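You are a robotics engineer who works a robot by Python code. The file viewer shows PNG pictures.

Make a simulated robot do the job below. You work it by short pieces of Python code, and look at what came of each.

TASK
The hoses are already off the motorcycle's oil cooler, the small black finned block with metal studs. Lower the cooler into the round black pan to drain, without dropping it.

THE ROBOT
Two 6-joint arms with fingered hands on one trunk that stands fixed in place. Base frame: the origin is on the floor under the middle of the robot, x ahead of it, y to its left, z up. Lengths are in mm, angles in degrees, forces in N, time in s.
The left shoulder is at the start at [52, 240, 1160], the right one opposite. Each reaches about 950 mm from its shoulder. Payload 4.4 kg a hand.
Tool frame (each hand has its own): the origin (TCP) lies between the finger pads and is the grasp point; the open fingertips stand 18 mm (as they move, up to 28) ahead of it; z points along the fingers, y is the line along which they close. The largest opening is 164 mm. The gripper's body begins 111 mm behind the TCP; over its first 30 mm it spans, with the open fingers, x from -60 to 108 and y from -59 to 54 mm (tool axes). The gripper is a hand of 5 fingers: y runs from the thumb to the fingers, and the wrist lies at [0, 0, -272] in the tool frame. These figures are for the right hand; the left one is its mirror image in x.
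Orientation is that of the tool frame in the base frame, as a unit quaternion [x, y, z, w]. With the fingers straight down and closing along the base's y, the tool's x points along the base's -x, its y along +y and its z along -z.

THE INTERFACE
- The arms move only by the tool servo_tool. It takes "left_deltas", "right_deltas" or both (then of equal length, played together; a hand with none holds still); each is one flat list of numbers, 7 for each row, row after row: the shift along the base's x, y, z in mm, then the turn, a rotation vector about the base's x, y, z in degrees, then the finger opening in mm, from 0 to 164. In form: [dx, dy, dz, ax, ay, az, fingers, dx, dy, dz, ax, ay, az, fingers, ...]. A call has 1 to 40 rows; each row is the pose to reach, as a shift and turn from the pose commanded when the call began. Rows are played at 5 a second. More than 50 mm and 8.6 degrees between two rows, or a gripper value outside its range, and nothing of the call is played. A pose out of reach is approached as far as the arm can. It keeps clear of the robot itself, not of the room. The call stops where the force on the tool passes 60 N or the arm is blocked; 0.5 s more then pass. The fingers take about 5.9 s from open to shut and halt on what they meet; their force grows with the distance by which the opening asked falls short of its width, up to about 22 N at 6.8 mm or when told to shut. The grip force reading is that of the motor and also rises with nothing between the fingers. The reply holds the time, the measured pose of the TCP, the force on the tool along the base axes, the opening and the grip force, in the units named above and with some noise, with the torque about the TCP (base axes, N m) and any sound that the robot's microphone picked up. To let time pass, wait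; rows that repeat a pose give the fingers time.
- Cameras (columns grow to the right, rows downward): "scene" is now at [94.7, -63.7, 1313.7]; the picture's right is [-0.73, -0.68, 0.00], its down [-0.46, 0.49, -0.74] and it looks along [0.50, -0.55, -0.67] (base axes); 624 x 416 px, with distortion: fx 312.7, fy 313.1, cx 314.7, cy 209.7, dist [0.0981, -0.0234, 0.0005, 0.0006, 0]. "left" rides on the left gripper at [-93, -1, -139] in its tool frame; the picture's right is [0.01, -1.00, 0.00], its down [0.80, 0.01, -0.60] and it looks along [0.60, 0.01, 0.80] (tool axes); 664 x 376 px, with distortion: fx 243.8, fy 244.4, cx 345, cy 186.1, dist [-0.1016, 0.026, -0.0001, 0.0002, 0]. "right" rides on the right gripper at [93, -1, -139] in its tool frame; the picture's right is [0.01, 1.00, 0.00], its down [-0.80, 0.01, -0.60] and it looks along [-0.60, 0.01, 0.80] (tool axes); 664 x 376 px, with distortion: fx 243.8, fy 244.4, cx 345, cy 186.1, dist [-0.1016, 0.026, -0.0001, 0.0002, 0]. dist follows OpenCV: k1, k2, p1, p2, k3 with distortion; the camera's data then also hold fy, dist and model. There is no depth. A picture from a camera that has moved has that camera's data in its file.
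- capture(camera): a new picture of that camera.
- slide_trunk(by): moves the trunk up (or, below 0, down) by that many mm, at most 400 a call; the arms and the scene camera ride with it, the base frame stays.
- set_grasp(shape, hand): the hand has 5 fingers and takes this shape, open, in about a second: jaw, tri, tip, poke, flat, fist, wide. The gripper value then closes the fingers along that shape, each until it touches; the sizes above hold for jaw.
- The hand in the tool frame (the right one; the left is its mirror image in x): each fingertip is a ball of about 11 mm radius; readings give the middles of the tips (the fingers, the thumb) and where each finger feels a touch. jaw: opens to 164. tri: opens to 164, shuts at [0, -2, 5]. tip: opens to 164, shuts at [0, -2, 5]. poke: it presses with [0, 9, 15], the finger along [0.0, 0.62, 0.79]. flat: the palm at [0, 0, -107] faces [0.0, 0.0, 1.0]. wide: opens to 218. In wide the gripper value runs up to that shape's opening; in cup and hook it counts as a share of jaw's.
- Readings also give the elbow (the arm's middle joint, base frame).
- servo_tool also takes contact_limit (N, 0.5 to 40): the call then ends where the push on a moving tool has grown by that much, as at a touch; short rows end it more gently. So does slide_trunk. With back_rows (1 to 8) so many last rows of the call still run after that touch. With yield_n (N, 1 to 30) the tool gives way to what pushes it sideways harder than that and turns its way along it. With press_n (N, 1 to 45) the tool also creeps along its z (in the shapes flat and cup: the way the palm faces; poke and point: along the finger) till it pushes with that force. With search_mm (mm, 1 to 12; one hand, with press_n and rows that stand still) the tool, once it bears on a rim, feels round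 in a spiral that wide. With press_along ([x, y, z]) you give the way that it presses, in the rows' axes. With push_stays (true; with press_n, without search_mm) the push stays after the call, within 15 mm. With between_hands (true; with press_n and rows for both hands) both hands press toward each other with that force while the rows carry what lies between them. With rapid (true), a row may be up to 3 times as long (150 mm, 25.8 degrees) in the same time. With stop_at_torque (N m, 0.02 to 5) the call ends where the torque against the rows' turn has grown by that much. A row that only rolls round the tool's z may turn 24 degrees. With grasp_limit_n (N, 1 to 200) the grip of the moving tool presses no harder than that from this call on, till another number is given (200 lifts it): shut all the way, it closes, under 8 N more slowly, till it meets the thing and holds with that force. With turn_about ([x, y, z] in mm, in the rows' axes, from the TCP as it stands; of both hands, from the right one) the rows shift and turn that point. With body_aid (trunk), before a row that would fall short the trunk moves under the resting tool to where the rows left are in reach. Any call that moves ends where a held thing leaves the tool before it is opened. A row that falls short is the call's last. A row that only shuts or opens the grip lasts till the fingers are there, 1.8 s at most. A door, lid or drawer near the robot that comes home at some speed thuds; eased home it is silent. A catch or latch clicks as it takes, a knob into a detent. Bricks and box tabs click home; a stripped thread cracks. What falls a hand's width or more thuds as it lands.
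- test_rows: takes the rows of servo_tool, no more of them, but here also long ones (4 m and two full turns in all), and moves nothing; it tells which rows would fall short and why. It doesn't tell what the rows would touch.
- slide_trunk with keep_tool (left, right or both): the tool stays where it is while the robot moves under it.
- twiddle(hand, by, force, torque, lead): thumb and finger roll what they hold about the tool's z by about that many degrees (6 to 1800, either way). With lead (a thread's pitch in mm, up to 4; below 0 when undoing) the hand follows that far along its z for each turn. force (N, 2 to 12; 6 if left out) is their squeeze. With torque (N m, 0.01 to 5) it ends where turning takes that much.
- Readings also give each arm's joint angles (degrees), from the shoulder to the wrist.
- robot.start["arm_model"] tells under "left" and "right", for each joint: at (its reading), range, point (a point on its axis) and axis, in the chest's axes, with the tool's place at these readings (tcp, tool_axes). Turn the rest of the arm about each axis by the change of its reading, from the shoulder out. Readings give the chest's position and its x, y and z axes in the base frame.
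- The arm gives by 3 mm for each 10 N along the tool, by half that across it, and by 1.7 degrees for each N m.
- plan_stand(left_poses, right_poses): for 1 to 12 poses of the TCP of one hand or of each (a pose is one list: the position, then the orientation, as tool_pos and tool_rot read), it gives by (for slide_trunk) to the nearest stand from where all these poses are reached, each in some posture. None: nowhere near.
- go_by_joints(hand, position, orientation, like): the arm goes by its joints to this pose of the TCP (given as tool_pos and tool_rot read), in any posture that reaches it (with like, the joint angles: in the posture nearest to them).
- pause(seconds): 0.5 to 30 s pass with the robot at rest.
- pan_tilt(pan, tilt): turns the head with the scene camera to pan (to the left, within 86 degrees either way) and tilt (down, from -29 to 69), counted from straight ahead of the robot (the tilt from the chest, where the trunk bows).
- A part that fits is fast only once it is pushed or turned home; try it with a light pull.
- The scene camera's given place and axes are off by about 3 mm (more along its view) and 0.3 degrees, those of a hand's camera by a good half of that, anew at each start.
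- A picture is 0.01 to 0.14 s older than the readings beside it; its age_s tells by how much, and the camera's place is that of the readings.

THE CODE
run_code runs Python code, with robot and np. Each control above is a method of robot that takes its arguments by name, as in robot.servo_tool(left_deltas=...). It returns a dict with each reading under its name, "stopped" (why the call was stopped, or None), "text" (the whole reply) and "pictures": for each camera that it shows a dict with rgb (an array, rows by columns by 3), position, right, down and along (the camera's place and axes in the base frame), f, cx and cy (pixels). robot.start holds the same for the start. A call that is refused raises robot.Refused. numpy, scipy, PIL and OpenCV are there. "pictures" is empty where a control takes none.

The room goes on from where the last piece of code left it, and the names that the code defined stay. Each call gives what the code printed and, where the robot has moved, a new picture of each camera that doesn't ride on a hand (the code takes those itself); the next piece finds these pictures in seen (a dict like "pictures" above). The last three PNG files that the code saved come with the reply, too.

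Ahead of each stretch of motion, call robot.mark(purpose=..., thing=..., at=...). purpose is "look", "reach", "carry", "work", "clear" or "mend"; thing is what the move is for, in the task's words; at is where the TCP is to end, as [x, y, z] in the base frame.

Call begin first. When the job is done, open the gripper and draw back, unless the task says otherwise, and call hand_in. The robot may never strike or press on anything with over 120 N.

Request:
begin()

```text
The code runs in /workdir/runs/start0.
t: 0.0
left_tool_pos: [662.2, 241.3, 818.6]
left_tool_rot: [-0.001, 1.0, 0.001, -0.001]
left_contact_force: [0.0, -0.5, 0.2]
left_wrist_torque: [0.01, -0.01, -0.01]
left_width: 163.9
left_grasp_force: 0.1
left_shape: jaw
left_fingertips: [[-41.8, 92.6, 6.0], [-13.9, 92.9, 5.7], [13.5, 93.3, 6.3], [42.1, 93.4, 6.2], [-0.1, -97.0, 2.8]]
left_joint angles: [55.9, 16.5, 0.0, 65.0, 18.7, -116.0, 100.1]
left_elbow: [354.0, 285.1, 975.0]
right_tool_pos: [375.3, -423.2, 1048.4]
right_tool_rot: [-0.001, 1.0, 0.0, -0.001]
right_contact_force: [0.1, -0.2, 0.8]
right_wrist_torque: [0.0, -0.04, -0.02]
right_width: 163.8
right_grasp_force: 0.1
right_shape: jaw
right_fingertips: [[43.0, 93.5, 7.0], [14.0, 92.9, 5.8], [-14.0, 92.8, 7.3], [-43.0, 92.8, 6.2], [-0.3, -95.9, 3.4]]
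right_joint angles: [10.4, 124.2, 0.0, 116.2, -56.2, 81.7, 114.6]
right_elbow: [60.8, -533.6, 1354.0]
trunk travel left (down, up): [-404.0, 338.0]
chest position: [21.6, -2.3, 1151.1]
chest axes: [[0.9982, 0.0003, -0.0597], [-0.0002, 1.0, 0.0017], [0.0597, -0.0016, 0.9982]]
head pan, tilt: [-47.2, 41.7]
at 0 s; pictures: scene
```

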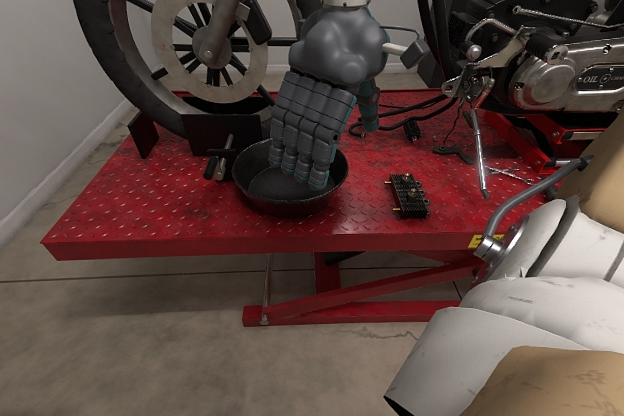

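```python
from PIL import Image
import cv2
print(robot.start.keys())
print(robot.start['arm_model'])
P={}
for c in ['scene','right','left']:
    r=robot.capture(camera=c)
    p=r['pictures'][c]; P[c]=p
    print(c,{k:v for k,v in p.items() if k!='rgb'})
    Image.fromarray(p['rgb']).resize((p['rgb'].shape[1]*2,p['rgb'].shape[0]*2),Image.LANCZOS).save(f'{c}0.png')
```

```text
dict_keys(['stopped', 'text', 't', 'left_tool_pos', 'left_tool_rot', 'left_contact_force', 'left_wrist_torque', 'left_width', 'left_grasp_force', 'left_shape', 'left_fingertips', 'left_joint angles', 'left_elbow', 'right_tool_pos', 'right_tool_rot', 'right_contact_force', 'right_wrist_torque', 'right_width', 'right_grasp_force', 'right_shape', 'right_fingertips', 'right_joint angles', 'right_elbow', 'trunk travel left (down, up)', 'chest position', 'chest axes', 'head pan, tilt', 'pictures', 'arm_model'])
{'left': {'at': [55.87, 16.52, 0.0, 65.03, 18.73, -115.96, 100.06], 'range': [[-66.0, 170.0], [-23.0, 147.0], [0.0, 0.0], [2.0, 144.0], [-164.0, 164.0], [-115.0, 115.0], [-172.0, 172.0]], 'point': [[12.7, 172.3, 0.6], [30.2, 241.6, 9.5], [118.4, 257.9, -47.2], [341.3, 288.4, -155.0], [446.6, 279.6, -128.6], [636.3, 245.0, -18.8], [639.9, 244.9, -73.6]], 'axis': [[0.0018, -0.9558, -0.2939], [0.556, -0.2434, 0.7948], [0.0, 0.0, 0.0], [-0.008, -0.9577, -0.2877], [-0.8549, 0.1558, -0.4948], [-0.1742, -0.9847, -0.0091], [-0.0651, 0.0023, 0.9979]], 'slides': [False, False, False, False, False, False, False], 'tcp': [654.0, 244.4, -290.2], 'tool_axes': [[-0.9979, -0.0004, -0.0651], [-0.0002, 1.0, -0.0023], [0.0651, -0.0023, -0.9979]]}, 'right': {'at': [10.38, 124.18, 0.0, 116.16, -56.22, 81.75, 114.65], 'range': [[-66.0, 170.0], [-23.0, 147.0], [0.0, 0.0], [2.0, 144.0], [-164.0, 164.0], [-115.0, 115.0], [-172.0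, 172.0]], 'point': [[12.7, -168.5, 1.1], [16.5, -240.4, 1.6], [10.5, -328.2, 60.8], [26.9, -531.4, 204.5], [133.4, -510.5, 213.4], [334.6, -418.8, 194.3], [338.2, -419.0, 139.4]], 'axis': [[-0.002, -0.9548, 0.2971], [-0.9825, -0.0535, -0.1783], [0.0, 0.0, 0.0], [-0.1774, 0.5585, 0.8103], [0.9067, 0.413, -0.0861], [-0.4168, 0.9085, -0.0312], [0.0654, -0.0042, -0.9978]], 'slides': [False, False, False, False, False, False, False], 'tcp': [352.4, -420.0, -77.1], 'tool_axes': [[-0.9979, -0.001, -0.0654], [-0.0007, 1.0, -0.0043], [0.0654, -0.0042, -0.9978]]}}
scene {'position': array([  94.7,  -63.7, 1313.7]), 'right': array([-0.7336, -0.6795,  0.0035]), 'down': array([-0.4571,  0.4897, -0.7424]), 'along': array([ 0.5028, -0.5463, -0.6699]), 'f': 312.7, 'cx': 314.7, 'cy': 209.7, 'fy': 313.1, 'dist': array([ 0.0981, -0.0234,  0.0005,  0.0006,  0.    ]), 'model': 'radial', 'age_s': 0.052}
right {'position': array([ 281.9, -423. , 1186.3]), 'right': array([-1.260e-02,  9.999e-01,  8.000e-04]), 'down': array([0.8015, 0.0096, 0.5978]), 'along': array([ 0.5978,  0.0081, -0.8016]), 'f': 243.8, 'cx': 345.0, 'cy': 186.1, 'fy': 244.4, 'dist': array([-1.016e-01,  2.600e-02, -1.000e-04,  2.000e-04,  0.000e+00]), 'model': 'radial', 'age_s': 0.028}
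left {'position': array([754.8, 239.5, 957.1]), 'right': array([-1.200e-02, -9.999e-01,  2.000e-04]), 'down': array([-0.8005,  0.0097,  0.5993]), 'along': array([-0.5992,  0.007 , -0.8005]), 'f': 243.8, 'cx': 345.0, 'cy': 186.1, 'fy': 244.4, 'dist': array([-1.016e-01,  2.600e-02, -1.000e-04,  2.000e-04,  0.000e+00]), 'model': 'radial', 'age_s': 0.047}
at 0 s; pictures: scene0.png, right0.png, left0.png
```

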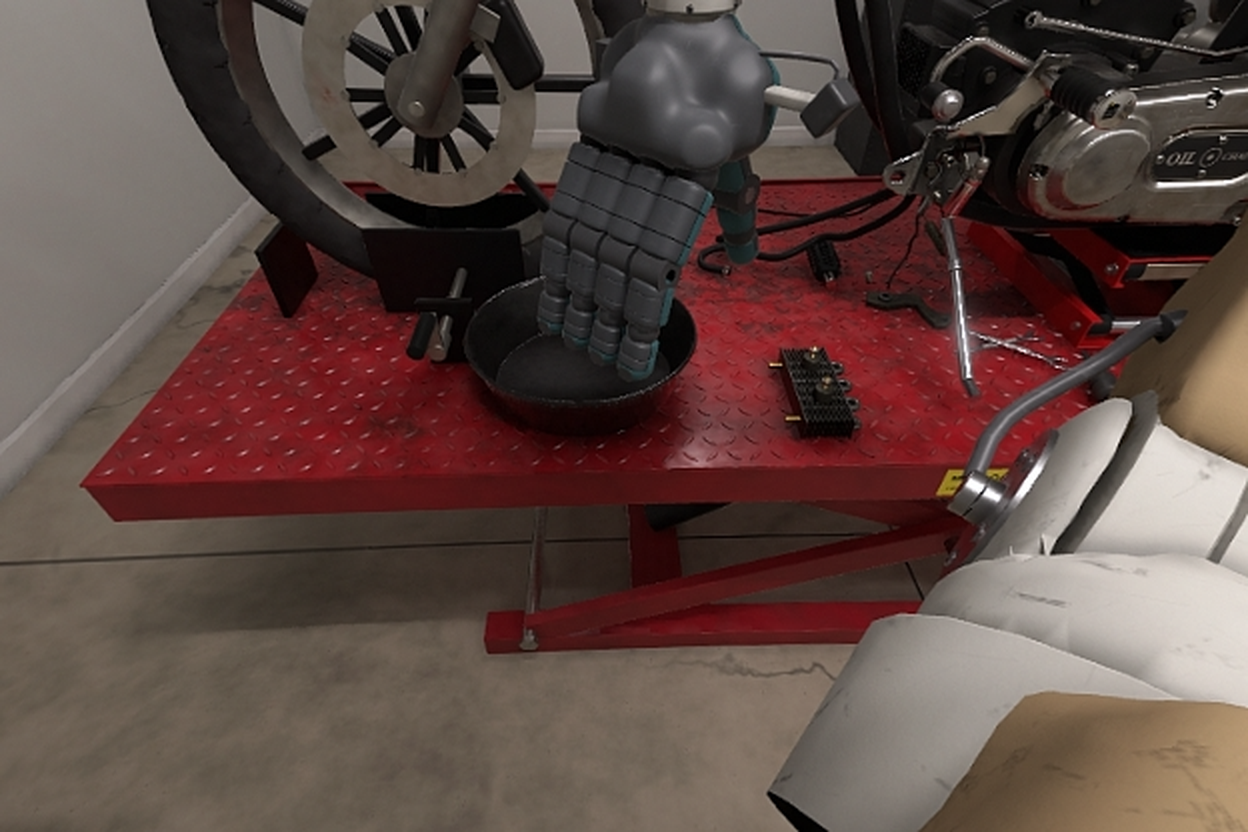

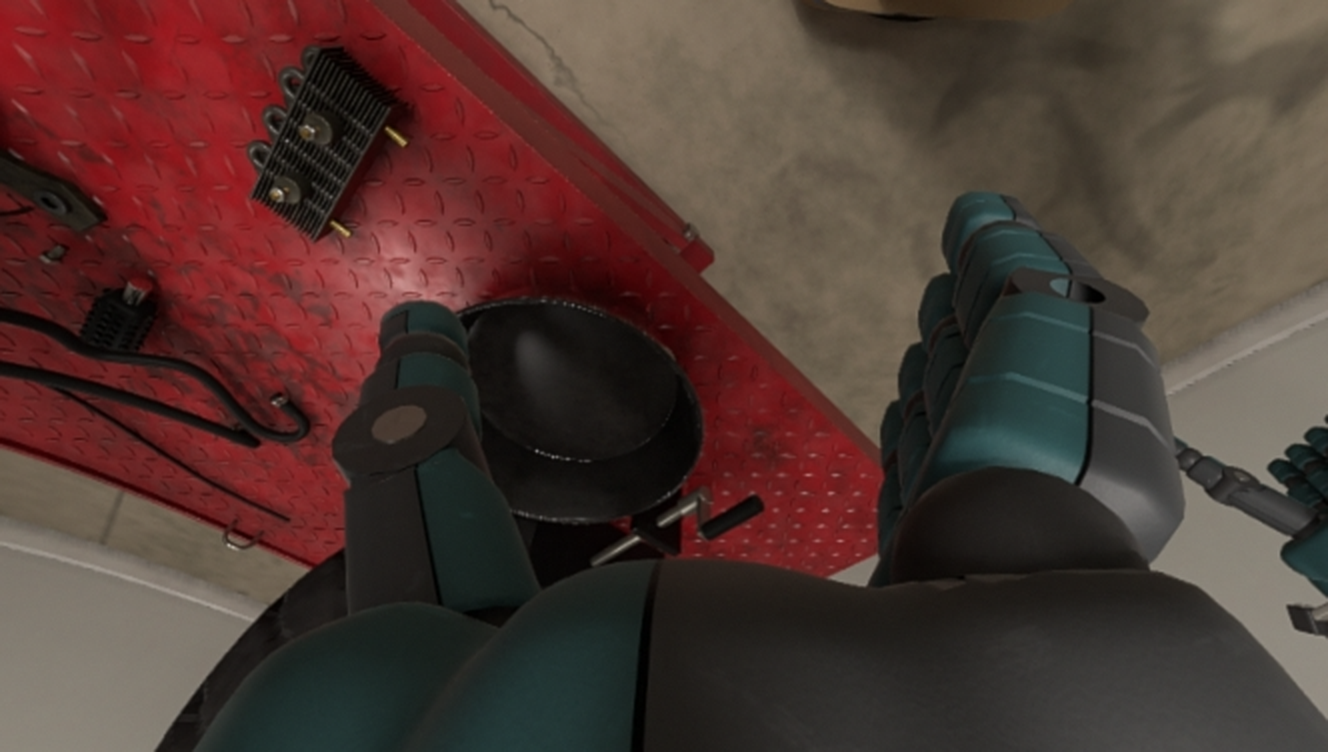

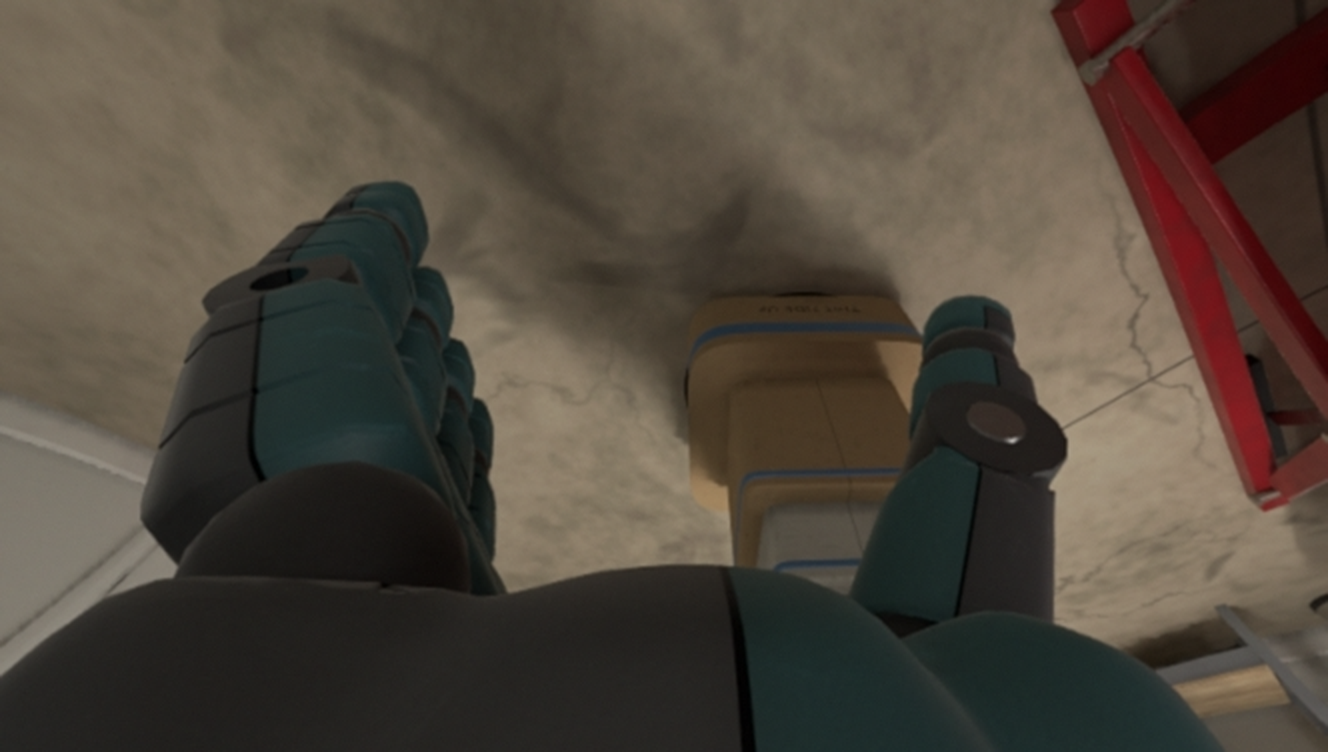

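```python
from PIL import ImageDraw
def crop(p,box,s,name,gamma=0.6,step=10):
    im=(255*(p['rgb']/255.)**gamma).astype(np.uint8)
    im=Image.fromarray(im).crop(box).resize(((box[2]-box[0])*s,(box[3]-box[1])*s),Image.BICUBIC)
    d=ImageDraw.Draw(im)
    for x in range((box[0]+step-1)//step*step,box[2],step):
        X=(x-box[0]+.5)*s; d.line([X,0,X,8],fill='yellow'); d.text((X+2,8),str(x),fill='yellow')
    for y in range((box[1]+step-1)//step*step,box[3],step):
        Y=(y-box[1]+.5)*s; d.line([0,Y,8,Y],fill='yellow'); d.text((10,Y-5),str(y),fill='yellow')
    im.save(name)
def avg(c,n=6):
    ps=[robot.capture(camera=c)['pictures'][c] for i in range(n)]
    p=dict(ps[0]); p['rgb']=np.mean([q['rgb'] for q in ps],0); return p
S=avg('scene'); Rr=avg('right')
crop(S,(370,160,450,230),12,'a.png')
crop(Rr,(110,10,220,130),8,'b.png')
```

```text
at 0 s; pictures: a.png, b.png
```

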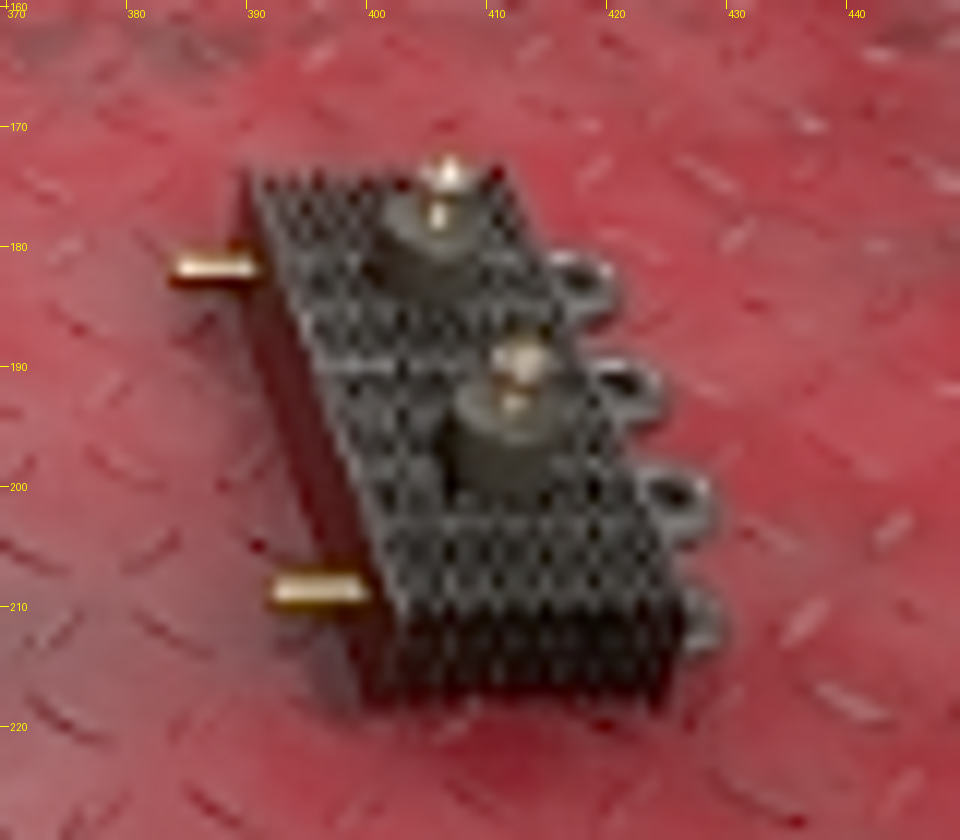

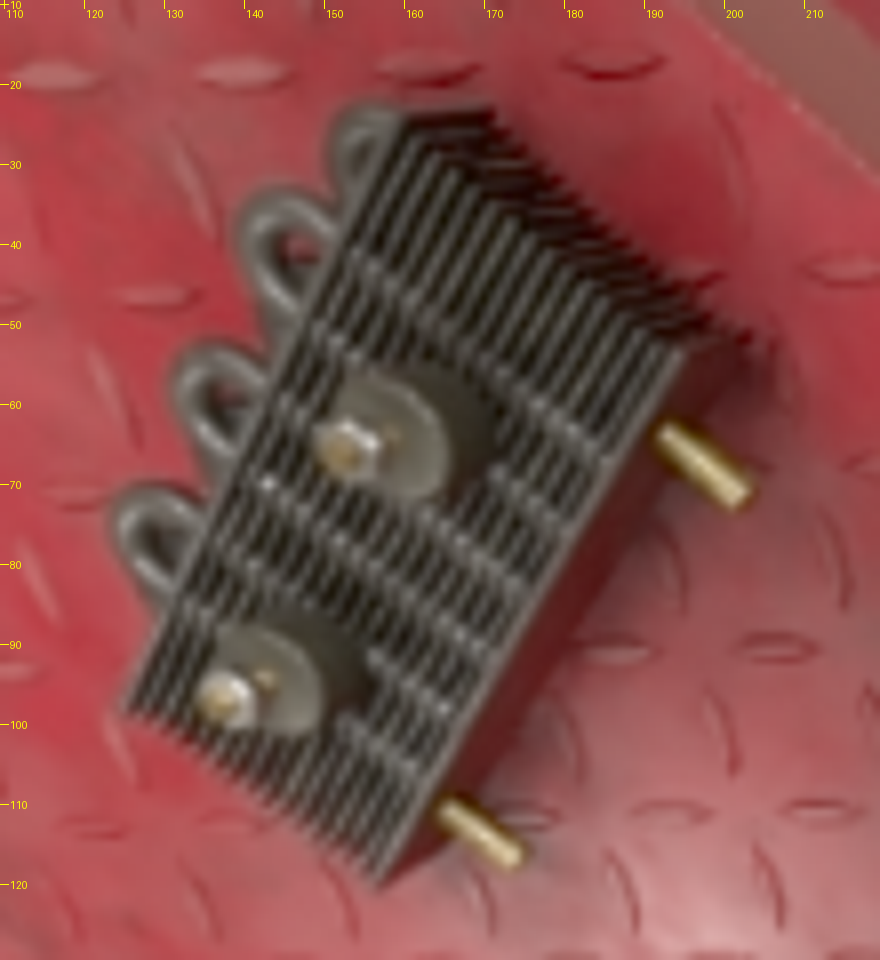

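```python
def KD(p):
    return np.array([[p['f'],0,p['cx']],[0,p['fy'],p['cy']],[0,0,1.]]),np.array(p['dist'],float)
def ray(p,uv):
    K,D=KD(p)
    x,y=cv2.undistortPointsIter(np.array([[uv]],float),K,D,None,None,(3,100,1e-9))[0,0]
    d=x*np.array(p['right'])+y*np.array(p['down'])+np.array(p['along'])
    return np.array(p['position'],float),d/np.linalg.norm(d)
def tri(*obs):
    A=np.zeros((3,3));b=np.zeros(3);rs=[ray(p,uv) for p,uv in obs]
    for o,d in rs:
        M=np.eye(3)-np.outer(d,d);A+=M;b+=M@o
    X=np.linalg.solve(A,b)
    return X,[np.linalg.norm(np.cross(X-o,d)) for o,d in rs]
def onz(p,uv,z):
    o,d=ray(p,uv);return o+d*(z-o[2])/d[2]
def proj(p,X):
    X=np.atleast_2d(X).astype(float)-p['position']
    C=np.stack([X@p['right'],X@p['down'],X@p['along']],1)
    K,D=KD(p)
    return cv2.projectPoints(C,np.zeros(3),np.zeros(3),K,D)[0][:,0]
sa=lambda x,y:(370+x/12-.5,160+y/12-.5)
rb=lambda x,y:(110+x/8-.5,10+y/8-.5)
np.set_printoptions(precision=1,suppress=True)
pts={'near_nip_top':((402,608),(686,348)),'near_bend_top':((686,600),(402,118)),'far_nip_top':((248,172),(377,888)),'far_bend_top':((503,168),(122,706)),
'near_nip_bot':((366,708),(757,335)),'near_bend_bot':((662,706),(490,108)),
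'stud_near':((524,348),(342,455)),'stud_far':((447,166),(220,702)),'nip_near_tip':((272,591),(745,497)),'nip_far_tip':((172,268),(522,860)),'nip_near_root':((368,590),(660,432)),'nip_far_root':((258,267),(442,807)),
'boss_near':((510,405),(392,436)),'boss_far':((436,220),(267,680))}
X={}
for k,(a,b) in pts.items():
    X[k],e=tri((S,sa(*a)),(Rr,rb(*b)));print(k,X[k],np.array(e))
crop(S,(190,110,370,230),6,'a.png')
crop(Rr,(200,130,400,300),6,'b.png')
```

```text
near_nip_top [ 332.8 -656.4  774.6] [0.8 0.8]
near_bend_top [ 291.5 -700.1  773.6] [0.3 0.3]
far_nip_top [ 442.3 -767.4  776.3] [1. 1.]
far_bend_top [ 398.6 -809.4  776.6] [0.4 0.4]
near_nip_bot [ 335.1 -658.   742.6] [1.2 1.2]
near_bend_bot [ 290.8 -703.4  740.5] [0.2 0.2]
stud_near [ 344.5 -712.7  806. ] [0.3 0.3]
stud_far [ 389.3 -756.3  809.5] [0.8 0.8]
nip_near_tip [ 364.9 -663.4  755.1] [1.1 1.1]
nip_far_tip [ 441.6 -738.2  763.6] [1.5 1.5]
nip_near_root [ 351.1 -679.6  753.4] [0.4 0.4]
nip_far_root [ 428.7 -755.   761.4] [0.9 0.9]
boss_near [ 344.  -712.6  790.5] [0.4 0.4]
boss_far [ 389.6 -758.   793.3] [0.7 0.7]
at 0 s; pictures: a.png, b.png
```

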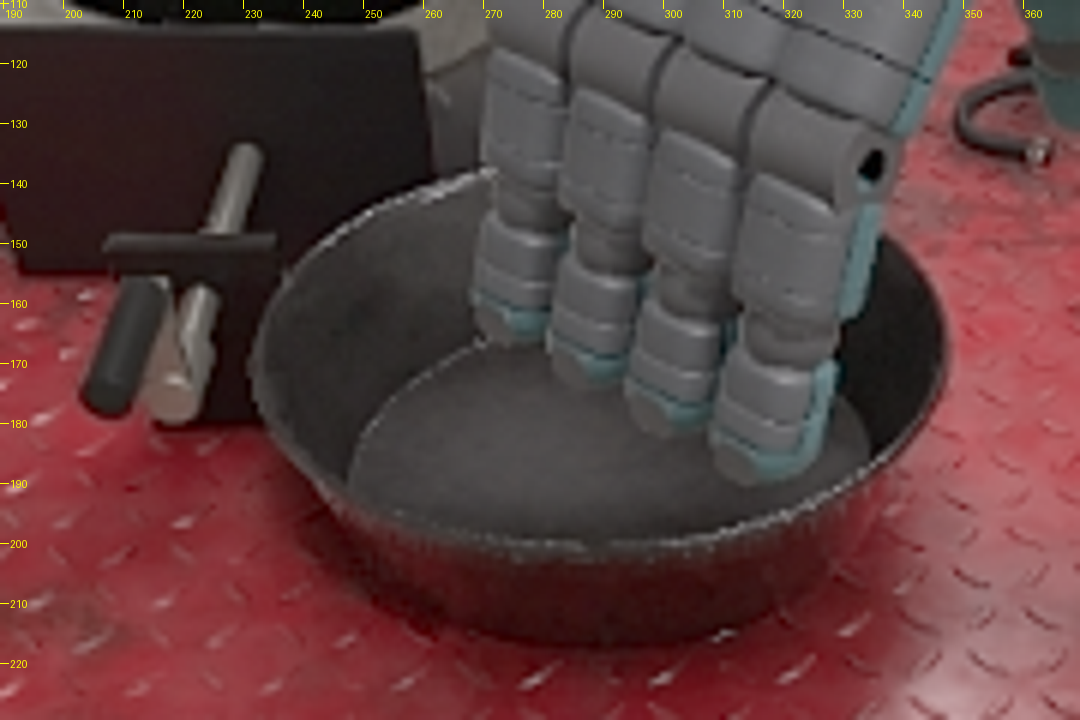

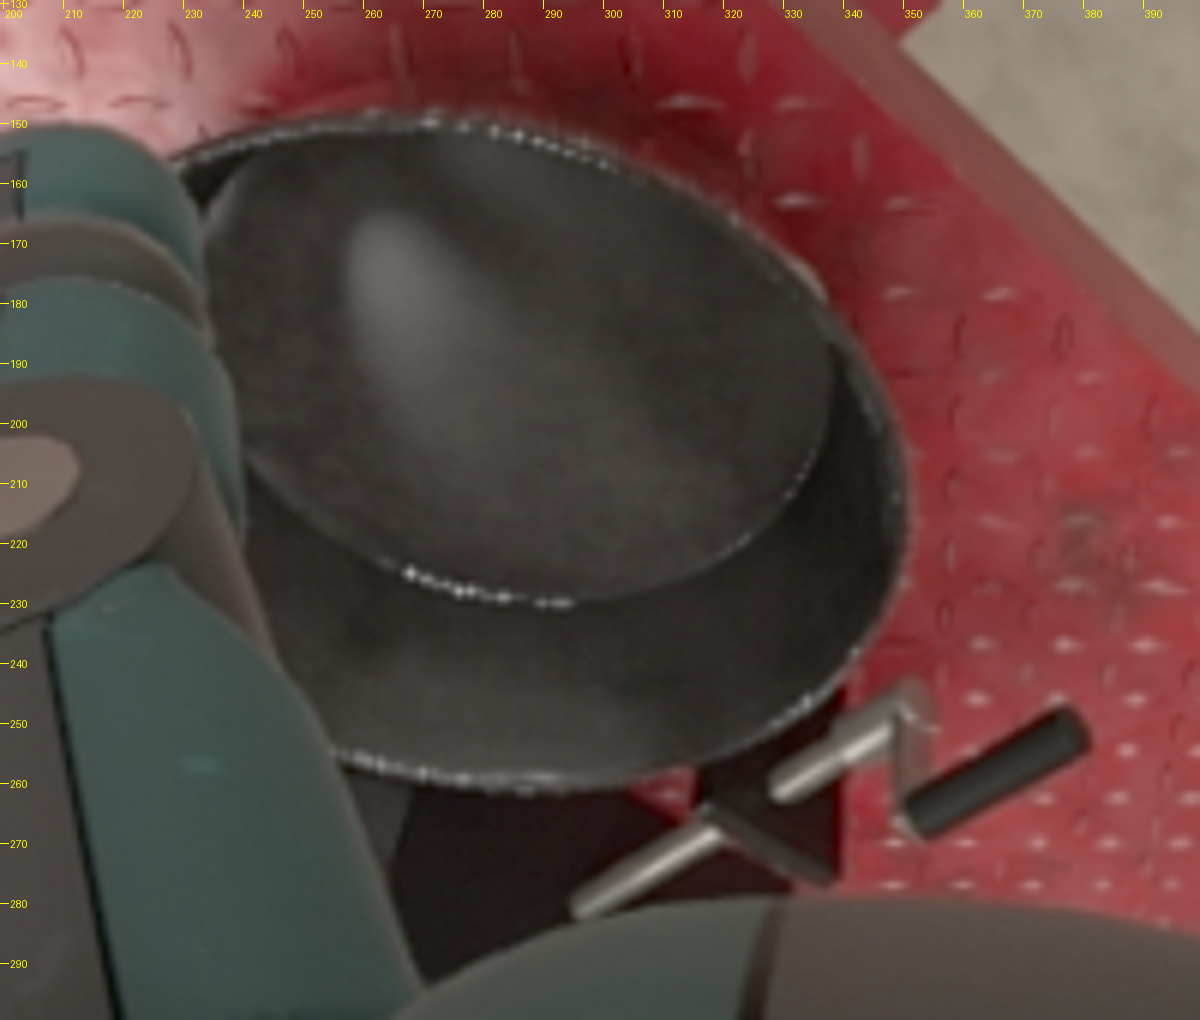

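```python
from scipy.optimize import least_squares
sa2=lambda x,y:(190+x/6-.5,110+y/6-.5)
rb2=lambda x,y:(200+x/6-.5,130+y/6-.5)
rimS=[(480,174),(400,196),(330,232),(280,285),(255,365),(280,440),(350,507),(450,540),(580,552),(700,545),(800,510),(880,460),(935,395),(947,340),(925,280),(885,235)]
rimR=[(180,165),(300,130),(430,122),(520,136),(610,165),(735,222),(820,305),(880,400),(906,510),(895,590),(855,655),(800,710),(700,758),(540,783),(430,776),(340,755)]
flS=[(480,344),(420,370),(375,410),(350,470),(868,440),(845,400)]
flR=[(250,455),(320,525),(410,574),(480,594),(560,603),(660,588),(740,545),(800,480),(828,410),(832,360),(215,225),(250,165)]
def fit(a,b,z0):
    def res(v):
        return [np.linalg.norm(onz(p,f(*u),v[2])[:2]-v[:2])-v[3] for p,f,L in((S,sa2,a),(Rr,rb2,b)) for u in L]
    r=least_squares(res,[600,-550,z0,130]);print(r.x,np.std(r.fun));return r.x
rim=fit(rimS,rimR,820);flo=fit(flS,flR,745)
print('crank tip',tri((S,sa2(105,395)),(Rr,rb2(1075,725))))
print('plate L',tri((S,sa2(105,242)),(Rr,rb2(835,880))))
print('plate R',tri((S,sa2(275,240)),(Rr,rb2(705,812))))
top=np.array([X[k] for k in ['near_nip_top','near_bend_top','far_bend_top','far_nip_top']])
c=top.mean(0);u=(top[2]+top[3]-top[0]-top[1])/2;v=(top[0]+top[3]-top[1]-top[2])/2
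print(c,u,v,np.linalg.norm(u),np.linalg.norm(v),np.degrees(np.arctan2(u[1],u[0])))
u[2]=0;u/=np.linalg.norm(u);v=np.array([-u[1],u[0],0])
for k in X: print(k,np.array([(X[k]-c)@u,(X[k]-c)@v,X[k][2]]))
for a,b in [((620,290),(115,500)),((665,392),(178,362)),((714,506),(243,208)),((728,625),(335,122))]:
    Y,e=tri((S,sa(*a)),(Rr,rb(*b)));print(np.array([(Y-c)@u,(Y-c)@v,Y[2]]),e)
crop(S,(330,0,624,260),4,'a.png',step=20)
```

```text
[ 645.  -563.3  813.2  159.2] 5.802401055650929
[ 639.5 -558.6  740.7  125.6] 5.17953969186011
crank tip (array([ 703.5, -345.1,  858.4]), [np.float64(5.781911234801002), np.float64(5.781911234800989)])
plate L (array([ 848.4, -432.1,  828.9]), [np.float64(6.295262115081687), np.float64(6.295262115081759)])
plate R (array([ 786.8, -484.1,  835.6]), [np.float64(4.2812694152451405), np.float64(4.281269415245069)])
[ 366.3 -733.3  775.3] [ 108.3 -110.2    2.3] [42.5 42.8  0.3] 154.5194017563489 60.35347620474404 -45.50447102115533
near_nip_top [-78.4  30.  774.6]
near_bend_top [-76.2 -30.  773.6]
far_nip_top [ 77.6  30.3 776.3]
far_bend_top [ 76.9 -30.3 776.6]
near_nip_bot [-75.6  30.6 742.6]
near_bend_bot [-74.3 -32.9 740.5]
stud_near [-30.   -1.1 806. ]
stud_far [ 32.5   0.3 809.5]
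nip_near_tip [-50.8  48.  755.1]
nip_far_tip [ 56.3  50.3 763.6]
nip_near_root [-49.   26.8 753.4]
nip_far_root [ 59.2  29.3 761.4]
boss_near [-30.4  -1.4 790.5]
boss_far [ 33.9  -0.7 793.3]
[ 39.4 -50.1 767.8] [np.float64(0.5156844810835536), np.float64(0.5156844810835621)]
[  2.9 -50.3 766.2] [np.float64(0.33461619353832645), np.float64(0.33461619353815597)]
[-32.9 -52.  762.5] [np.float64(0.6526238971656849), np.float64(0.6526238971656605)]
[-50.  -54.5 742. ] [np.float64(0.11342690846498334), np.float64(0.11342690846510041)]
at 0 s; pictures: a.png
```

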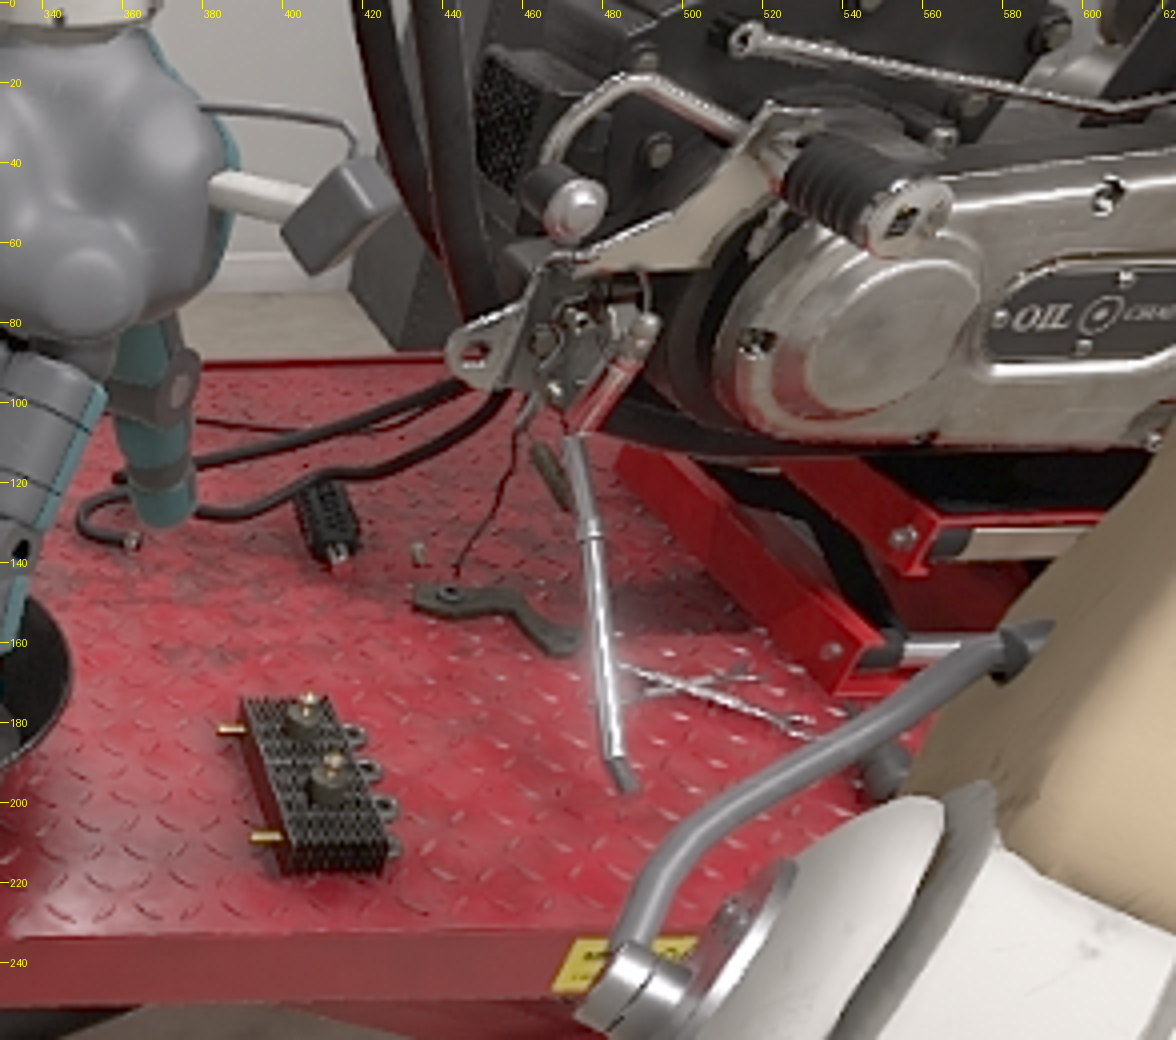

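```python
def circ(Q):
    r=least_squares(lambda v:np.linalg.norm(Q[:,:2]-v[:2],axis=1)-v[2],[*Q[:,:2].mean(0),130]);return r.x,round(np.std(r.fun),1)
for z in (790,805,820,835):
    print(z,circ(np.array([onz(S,sa2(*q),z) for q in rimS])),circ(np.array([onz(Rr,rb2(*q),z) for q in rimR])))
for z in (730,745,760):
    print(z,circ(np.array([onz(S,sa2(*q),z) for q in flS])),circ(np.array([onz(Rr,rb2(*q),z) for q in flR])))
print({k:v for k,v in S.items() if k!='rgb'}); print({k:v for k,v in Rr.items() if k!='rgb'})
np.set_printoptions(precision=4)
for i in range(5):
    p=robot.capture(camera='right')['pictures']['right'];print(p['position'],p['right'],p['along'])
    p=robot.capture(camera='scene')['pictures']['scene'];print(p['position'],p['right'],p['along'])
np.set_printoptions(precision=1)
from scipy.spatial.transform import Rotation as Rot
R0=Rot.from_quat(robot.start['right_tool_rot']);p0=np.array(robot.start['right_tool_pos'])
tips=R0.apply(robot.start['right_fingertips'])+p0
print(proj(S,tips));print(proj(Rr,tips))
for yaw in (-45.5,134.5,44.5,-135.5):
    d=np.array([366,-733,765])-p0
    print(yaw,robot.test_rows(right_deltas=[d[0],d[1],-150,0,0,yaw,130,*d,0,0,yaw,130])['text'])
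```

```text
790 (array([ 678. , -587.3,  169.9]), np.float64(1.6)) (array([ 660.7, -570.8,  165.5]), np.float64(1.1))
805 (array([ 661.3, -572.3,  165. ]), np.float64(1.6)) (array([ 646.4, -565.2,  159.2]), np.float64(1.0))
820 (array([ 644.6, -557.3,  160.2]), np.float64(1.5)) (array([ 632.1, -559.6,  152.9]), np.float64(1.0))
835 (array([ 627.9, -542.3,  155.3]), np.float64(1.5)) (array([ 617.7, -554. ,  146.7]), np.float64(1.0))
730 (array([ 655.1, -568.1,  131.6]), np.float64(1.1)) (array([ 643.8, -562.3,  127.2]), np.float64(1.2))
745 (array([ 640.7, -555.1,  128.2]), np.float64(1.1)) (array([ 631.9, -557.7,  123. ]), np.float64(1.2))
760 (array([ 626.3, -542.1,  124.8]), np.float64(1.1)) (array([ 620. , -553.1,  118.8]), np.float64(1.1))
{'position': array([  94.7,  -63.7, 1313.7]), 'right': array([-0.7, -0.7,  0. ]), 'down': array([-0.5,  0.5, -0.7]), 'along': array([ 0.5, -0.5, -0.7]), 'f': 312.7, 'cx': 314.7, 'cy': 209.7, 'fy': 313.1, 'dist': array([ 0.1, -0. ,  0. ,  0. ,  0. ]), 'model': 'radial', 'age_s': 0.052}
{'position': array([ 281.9, -423. , 1186.3]), 'right': array([-0.,  1.,  0.]), 'down': array([0.8, 0. , 0.6]), 'along': array([ 0.6,  0. , -0.8]), 'f': 243.8, 'cx': 345.0, 'cy': 186.1, 'fy': 244.4, 'dist': array([-0.1,  0. , -0. ,  0. ,  0. ]), 'model': 'radial', 'age_s': 0.028}
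[ 281.9 -423.  1186.3] [-0.0126  0.9999  0.0008] [ 0.5978  0.0081 -0.8016]
[  94.7  -63.7 1313.7] [-0.7336 -0.6795  0.0035] [ 0.5028 -0.5463 -0.6699]
[ 281.9 -423.  1186.3] [-0.0126  0.9999  0.0008] [ 0.5978  0.0081 -0.8016]
[  94.7  -63.7 1313.7] [-0.7336 -0.6795  0.0035] [ 0.5028 -0.5463 -0.6699]
[ 281.9 -423.  1186.3] [-0.0126  0.9999  0.0008] [ 0.5978  0.0081 -0.8016]
[  94.7  -63.7 1313.7] [-0.7336 -0.6795  0.0035] [ 0.5028 -0.5463 -0.6699]
[ 281.9 -423.  1186.3] [-0.0126  0.9999  0.0008] [ 0.5978  0.0081 -0.8016]
[  94.7  -63.7 1313.7] [-0.7336 -0.6795  0.0035] [ 0.5028 -0.5463 -0.6699]
[ 281.9 -423.  1186.3] [-0.0126  0.9999  0.0008] [ 0.5978  0.0081 -0.8016]
[  94.7  -63.7 1313.7] [-0.7336 -0.6795  0.0035] [ 0.5028 -0.5463 -0.6699]
[[318.7 184. ]
 [304.4 175. ]
 [291.2 168.4]
 [278.2 160.5]
 [371.4 125.4]]
[[491.9 113.7]
 [477.5 154.9]
 [464.7 186.1]
 [454.6 215. ]
 [208.6 171.9]]
-45.5 right hand would fall short: row 1, 2 (row 1: the arm can't take that pose from this posture; short by 321.0 mm and 42.0 degrees; another posture of the arm reaches the last pose; with body_aid the robot looks for a place from which the rows are in reach)
right fingertips at the last pose, as now bent (base frame): [[398.0, -638.0, 759.0], [418.0, -658.0, 759.0], [438.0, -678.0, 760.0], [458.0, -699.0, 760.0], [293.0, -801.0, 763.0]]
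134.5 right hand would fall short: row 1, 2 (row 1: the arm can't take that pose from this posture; short by 322.0 mm and 126.0 degrees; another posture of the arm reaches the last pose; with body_aid the robot looks for a place from which the rows are in reach)
right fingertips at the last pose, as now bent (base frame): [[326.0, -829.0, 759.0], [305.0, -809.0, 759.0], [286.0, -789.0, 760.0], [265.0, -768.0, 760.0], [430.0, -666.0, 763.0]]
44.5 right hand would fall short: row 1, 2 (row 1: the arm can't take that pose from this posture; short by 320.0 mm and 41.0 degrees; another posture of the arm reaches the last pose; with body_aid the robot looks for a place from which the rows are in reach)
right fingertips at the last pose, as now bent (base frame): [[266.0, -697.0, 759.0], [287.0, -677.0, 759.0], [307.0, -657.0, 760.0], [327.0, -637.0, 760.0], [429.0, -802.0, 763.0]]
-135.5 right hand would fall short: row 1, 2 (row 1: the arm can't take that pose from this posture; short by 322.0 mm and 127.0 degrees; another posture of the arm reaches the last pose; with body_aid the robot looks for a place from which the rows are in reach)
right fingertips at the last pose, as now bent (base frame): [[458.0, -770.0, 759.0], [437.0, -790.0, 759.0], [417.0, -810.0, 760.0], [396.0, -830.0, 760.0], [294.0, -665.0, 763.0]]
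at 0 s; pictures: scene
```

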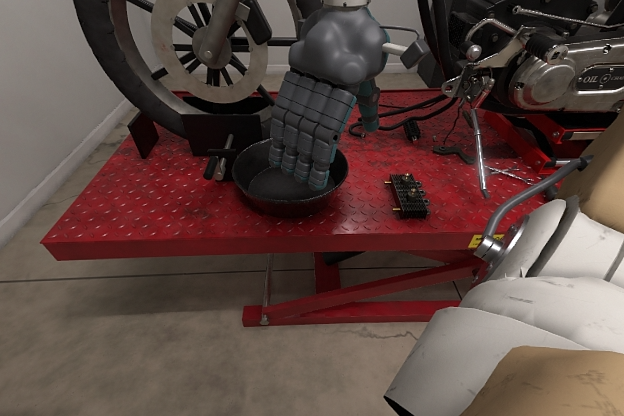

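```python
M=robot.start['arm_model']['right']
CP=np.array(robot.start['chest position']);CA=np.array(robot.start['chest axes']).T
at=np.array(M['at']);rng=np.array(M['range']);PT=np.array(M['point']);AX=np.array(M['axis'])
def fk(q,CP=CP,CA=CA,all=False):
    R=np.eye(3);t=np.zeros(3);js=[]
    for i in range(7):
        js.append(CA@(R@PT[i]+t)+CP)
        if i==2: continue
        Ri=Rot.from_rotvec(AX[i]/np.linalg.norm(AX[i])*np.radians(q[i]-at[i])).as_matrix()
        t=t+R@(PT[i]-Ri@PT[i]);R=R@Ri
    p=CA@(R@np.array(M['tcp'])+t)+CP;Rm=CA@R@np.array(M['tool_axes']).T
    return (p,Rm,np.array(js)) if all else (p,Rm)
print(fk(at,all=True))
idx=[0,1,3,4,5,6]
def ik(p,Rm,q0,CP=CP,CA=CA,bounds=True):
    def res(x):
        q=np.zeros(7);q[idx]=x;pp,RR=fk(q,CP,CA)
        return np.r_[pp-p,300*Rot.from_matrix(RR@Rm.T).as_rotvec()]
    kw=dict(bounds=(rng[idx,0],rng[idx,1])) if bounds else {}
    x0=np.clip(np.array(q0)[idx],rng[idx,0]+.01,rng[idx,1]-.01) if bounds else np.array(q0)[idx]
    r=least_squares(res,x0,**kw);q=np.zeros(7);q[idx]=r.x;return q,np.linalg.norm(r.fun)
def Rz(a): return Rot.from_euler('z',a,degrees=True)
Rd=Rot.from_quat([0,1,0,0])
def sols(p,R,CP=CP,n=30):
    out=[];g=np.random.default_rng(0)
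    for i in range(n):
        q,e=ik(p,R.as_matrix(),g.uniform(rng[:,0],rng[:,1]),CP)
        if e<1 and not any(np.abs(q-o).max()<2 for o in out): out.append(q)
    return out
q=at.copy()
for s in np.linspace(0,1,11):
    p=p0+s*(np.array([366,-733,898])-p0);q,e=ik(p,(Rz(-45.5*s)*Rd).as_matrix(),q);print(p,q,round(e,1),fk(q,all=True)[2][3])
for p in ([366,-733,765],[366,-733,900],[640,-560,900],[640,-560,770],p0):
    print(p)
    for q in sols(np.array(p),Rz(-45.5)*Rd): print('   ',q,fk(q,all=True)[2][3])
```

```text
(array([ 368.8, -422.1, 1052.4]), array([[-1., -0.,  0.],
       [-0.,  1., -0.],
       [-0., -0., -1.]]), array([[  34.4, -170.8, 1151.2],
       [  38.2, -242.7, 1151.3],
       [  35.8, -330.6, 1210.6],
       [  60.8, -534. , 1352.7],
       [ 167.6, -513.1, 1355.3],
       [ 367.3, -421.3, 1324.4],
       [ 367.6, -421.4, 1269.3]]))
[ 375.3 -423.2 1048.4] [  5.8 129.    0.  114.7 -52.8  77.1 111.2] 0.0 [  65.9 -516.7 1374.9]
[ 374.4 -454.2 1033.4] [ 14.8 110.5   0.  113.3 -66.6  92.3 120.7] 1.5 [  71.4 -571.6 1280.9]
[ 373.4 -485.2 1018.3] [ 10.6 110.6   0.  109.2 -68.1  91.3 120.2] 10.1 [  71.7 -572.2 1278.9]
[ 372.5 -516.1 1003.3] [  6.3 110.6   0.  104.8 -69.2  89.8 119.4] 16.2 [  71.9 -572.8 1276.9]
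[ 371.6 -547.1  988.2] [  2.1 110.6   0.  100.1 -69.7  87.9 118.3] 19.7 [  71.9 -573.4 1274.9]
[ 370.6 -578.1  973.2] [ -2.2 110.6   0.   95.3 -69.6  85.6 117. ] 20.5 [  71.8 -574.  1272.8]
[ 369.7 -609.1  958.2] [ -6.5 110.7   0.   90.5 -69.   82.9 115.8] 18.5 [  71.5 -574.6 1270.8]
[ 368.8 -640.1  943.1] [-10.8 110.7   0.   85.9 -67.8  79.9 114.6] 13.8 [  71.1 -575.3 1268.7]
[ 367.9 -671.   928.1] [-15.  110.7   0.   81.6 -66.2  76.7 113.7] 6.4 [  70.6 -575.9 1266.8]
[ 366.9 -702.   913. ] [ -8.4 102.5   0.   77.3 -75.1  82.  115.9] 0.0 [  61.5 -589.1 1222.7]
[ 366. -733.  898.] [  1.1  93.5   0.   70.2 -86.   89.3 116.1] 0.0 [  68.4 -595.5 1171.8]
[366, -733, 765]
    [   4.    76.6    0.    66.7 -102.6   85.4  114. ] [  74.8 -586.  1069.7]
    [  4.   76.6   0.   66.8  77.4 -85.4 -66. ] [  74.8 -586.  1069.7]
[366, -733, 900]
    [  1.1  93.8   0.   70.2 -85.8  89.4 116.1] [  68.5 -595.4 1173.3]
    [  1.1  93.8   0.   70.2  94.2 -89.4 -63.9] [  68.5 -595.4 1173.3]
    [-47.6 127.5   0.   66.6 -32.1  60.9  98.3] [ 138.6 -539.8 1307.8]
[640, -560, 900]
    [  65.7   47.     0.    34.3 -150.3  106.5  115.5] [ 344.  -436.2 1105. ]
    [  65.7   47.     0.    34.3   29.7 -106.5  -64.5] [ 344.  -436.1 1105. ]
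[640, -560, 770]
    [  61.3   42.1    0.    22.7 -151.3   90.3  112.6] [ 345.  -419.2 1067.4]
    [ 61.3  42.1   0.   22.7  28.7 -90.3 -67.4] [ 345.1 -419.2 1067.5]
[ 375.3 -423.2 1048.4]
    [  5.8 129.    0.  114.7 -52.8  77.1 156.7] [  65.9 -516.6 1375. ]
    [  31.6   91.6    0.   116.4  106.  -112.4   -5.8] [ 123.6 -586.4 1188.4]
    [  5.8 129.1   0.  114.7 127.3 -77.1 -23.3] [  65.9 -516.4 1375.2]
at 0 s; pictures: none, as the robot has not moved
```

```python
def uvz(Y): Y=np.array(Y,float);return np.array([(Y-c)@u,(Y-c)@v,Y[2]])
for nm,px in {'shift peg':(473,51),'foot peg':(557,53),'stand tip':(487,197),'stand top':(473,108),'bracket':(445,88),'chock L':(193,155),'table far':(400,91),'table near':(400,234)}.items():
    print(nm,[uvz(onz(S,px,z)) for z in (741,850,950,1050)])
pre=c+3*u-5*v;pre[2]=880
Rg=Rz(-45.5)*Rd
qg,e=ik(pre,Rg.as_matrix(),[1.1,93.8,0,70.2,-85.8,89.4,116.1]);print(pre,qg,e)
for s in np.linspace(0,1,9):
    p,Rm,js=fk(at+s*(qg-at),all=True);print(p,uvz(p),Rm[:,2].round(2).tolist(),uvz(js[5]),uvz(js[3]))
print(uvz([636,-558,815]))
print(robot.plan_stand(right_poses=[[*pre,*Rg.as_quat()],[pre[0],pre[1],770,*Rg.as_quat()],[636,-558,890,*Rg.as_quat()],[636,-558,772,*Rg.as_quat()]])['text'])
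```

```text
shift peg [array([1300.2, -692.3,  741. ]), array([ 925.6, -508.1,  850. ]), array([ 581.9, -339.1,  950. ]), array([ 238.3, -170.1, 1050. ])]
foot peg [array([ 1205.2, -1100.9,   741. ]), array([ 848.7, -838.9,  850. ]), array([ 521.6, -598.6,  950. ]), array([ 194.5, -358.2, 1050. ])]
stand tip [array([   7.1, -227.5,  741. ]), array([-121.4, -131.8,  850. ]), array([-239.3,  -43.9,  950. ]), array([-357.1,   43.9, 1050. ])]
stand top [array([ 570.3, -410.7,  741. ]), array([ 334.6, -280.1,  850. ]), array([ 118.4, -160.2,  950. ]), array([ -97.8,  -40.4, 1050. ])]
bracket [array([ 784.8, -368. ,  741. ]), array([ 508.3, -245.5,  850. ]), array([ 254.6, -133.1,  950. ]), array([   0.9,  -20.8, 1050. ])]
chock L [array([247.2, 650.5, 741. ]), array([ 73. , 579.1, 850. ]), array([-86.8, 513.7, 950. ]), array([-246.6,  448.2, 1050. ])]
table far [array([ 765.5, -158.8,  741. ]), array([492.7, -76.1, 850. ]), array([242.4,  -0.3, 950. ]), array([  -7.9,   75.6, 1050. ])]
table near [array([-129.6,   44.2,  741. ]), array([-232.1,   88.2,  850. ]), array([-326.1,  128.6,  950. ]), array([-420.1,  169. , 1050. ])]
[ 364.8 -739.   880. ] [  2.1  90.8   0.   68.9 -88.9  89.3 115. ] 3.762874057639139e-13
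[ 368.8 -422.1 1052.4] [-220.2  220.  1052.4] [0.01, -0.0, -1.0] [-221.9  219.4 1324.4] [-356.3  -78.3 1352.7]
[ 394.7 -457.5 1049.6] [-176.9  213.6 1049.6] [0.05, 0.01, -1.0] [-185.1  202.2 1321.2] [-343.5  -84.7 1330.7]
[ 414.2 -496.7 1042. ] [-135.2  200.  1042. ] [0.09, 0.01, -1.0] [-149.2  181.2 1313. ] [-332.4  -90.6 1307.6]
[ 426.6 -538.8 1029. ] [ -96.4  179.4 1029. ] [0.11, 0.01, -0.99] [-114.8  156.6 1299.4] [-323.1  -96.1 1283.7]
[ 431.3 -582.4 1010.1] [ -62.1  152.2 1010.1] [0.11, 0.01, -0.99] [ -82.9  128.8 1280.3] [-315.7 -101.  1258.9]
[ 427.7 -625.8  985.4] [-33.6 119.2 985.4] [0.11, 0.0, -0.99] [ -54.3   98.2 1255.8] [-310.2 -105.4 1233.6]
[ 415.5 -667.5  955. ] [-12.4  81.2 955. ] [0.09, -0.0, -1.0] [ -29.9   65.3 1225.9] [-306.7 -109.3 1207.8]
[ 394.5 -705.8  919.5] [  0.1  39.4 919.5] [0.05, -0.01, -1.0] [ -10.6   30.8 1191.2] [-305.2 -112.5 1181.7]
[ 364.8 -739.   880. ] [  3.  -5. 880.] [0.0, -0.0, -1.0] [   3.    -4.9 1152. ] [-305.7 -115.2 1155.5]
[ 64.  315.3 815. ]
by: None
at 0 s; pictures: scene
```

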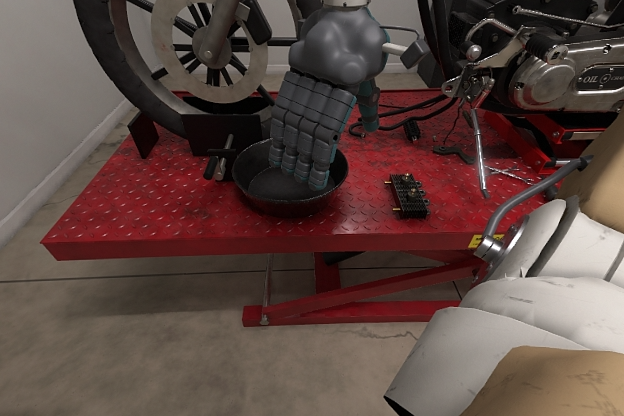

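```python
def st(p,R): return robot.plan_stand(right_poses=[[*map(float,p),*map(float,R.as_quat())]])['text']
for p in ([365,-739,880],[365,-739,770],[636,-558,890],[636,-558,772],[615,-550,880],[615,-550,772]):
    print(p,st(p,Rg))
for tilt in (10,20,30):
    Rt=Rot.from_rotvec(-v*np.radians(tilt))*Rg
    print(tilt,Rt.apply([0,0,1]).round(2).tolist(),[st(p,Rt) for p in ([365,-739,770],[636,-558,890],[636,-558,772])])
crop(S,(420,0,624,130),6,'a.png',step=20)
```

```text
[365, -739, 880] by: 0.0
[365, -739, 770] by: -100.0
[636, -558, 890] by: None
[636, -558, 772] by: None
[615, -550, 880] by: None
[615, -550, 772] by: -100.0
10 [0.12, -0.12, -0.98] ['by: 0.0', 'by: 0.0', 'by: -100.0']
20 [0.24, -0.24, -0.94] ['by: 0.0', 'by: -100.0', 'by: -200.0']
30 [0.35, -0.36, -0.87] ['by: 0.0', 'by: 0.0', 'by: -100.0']
at 0 s; pictures: scene, a.png
```

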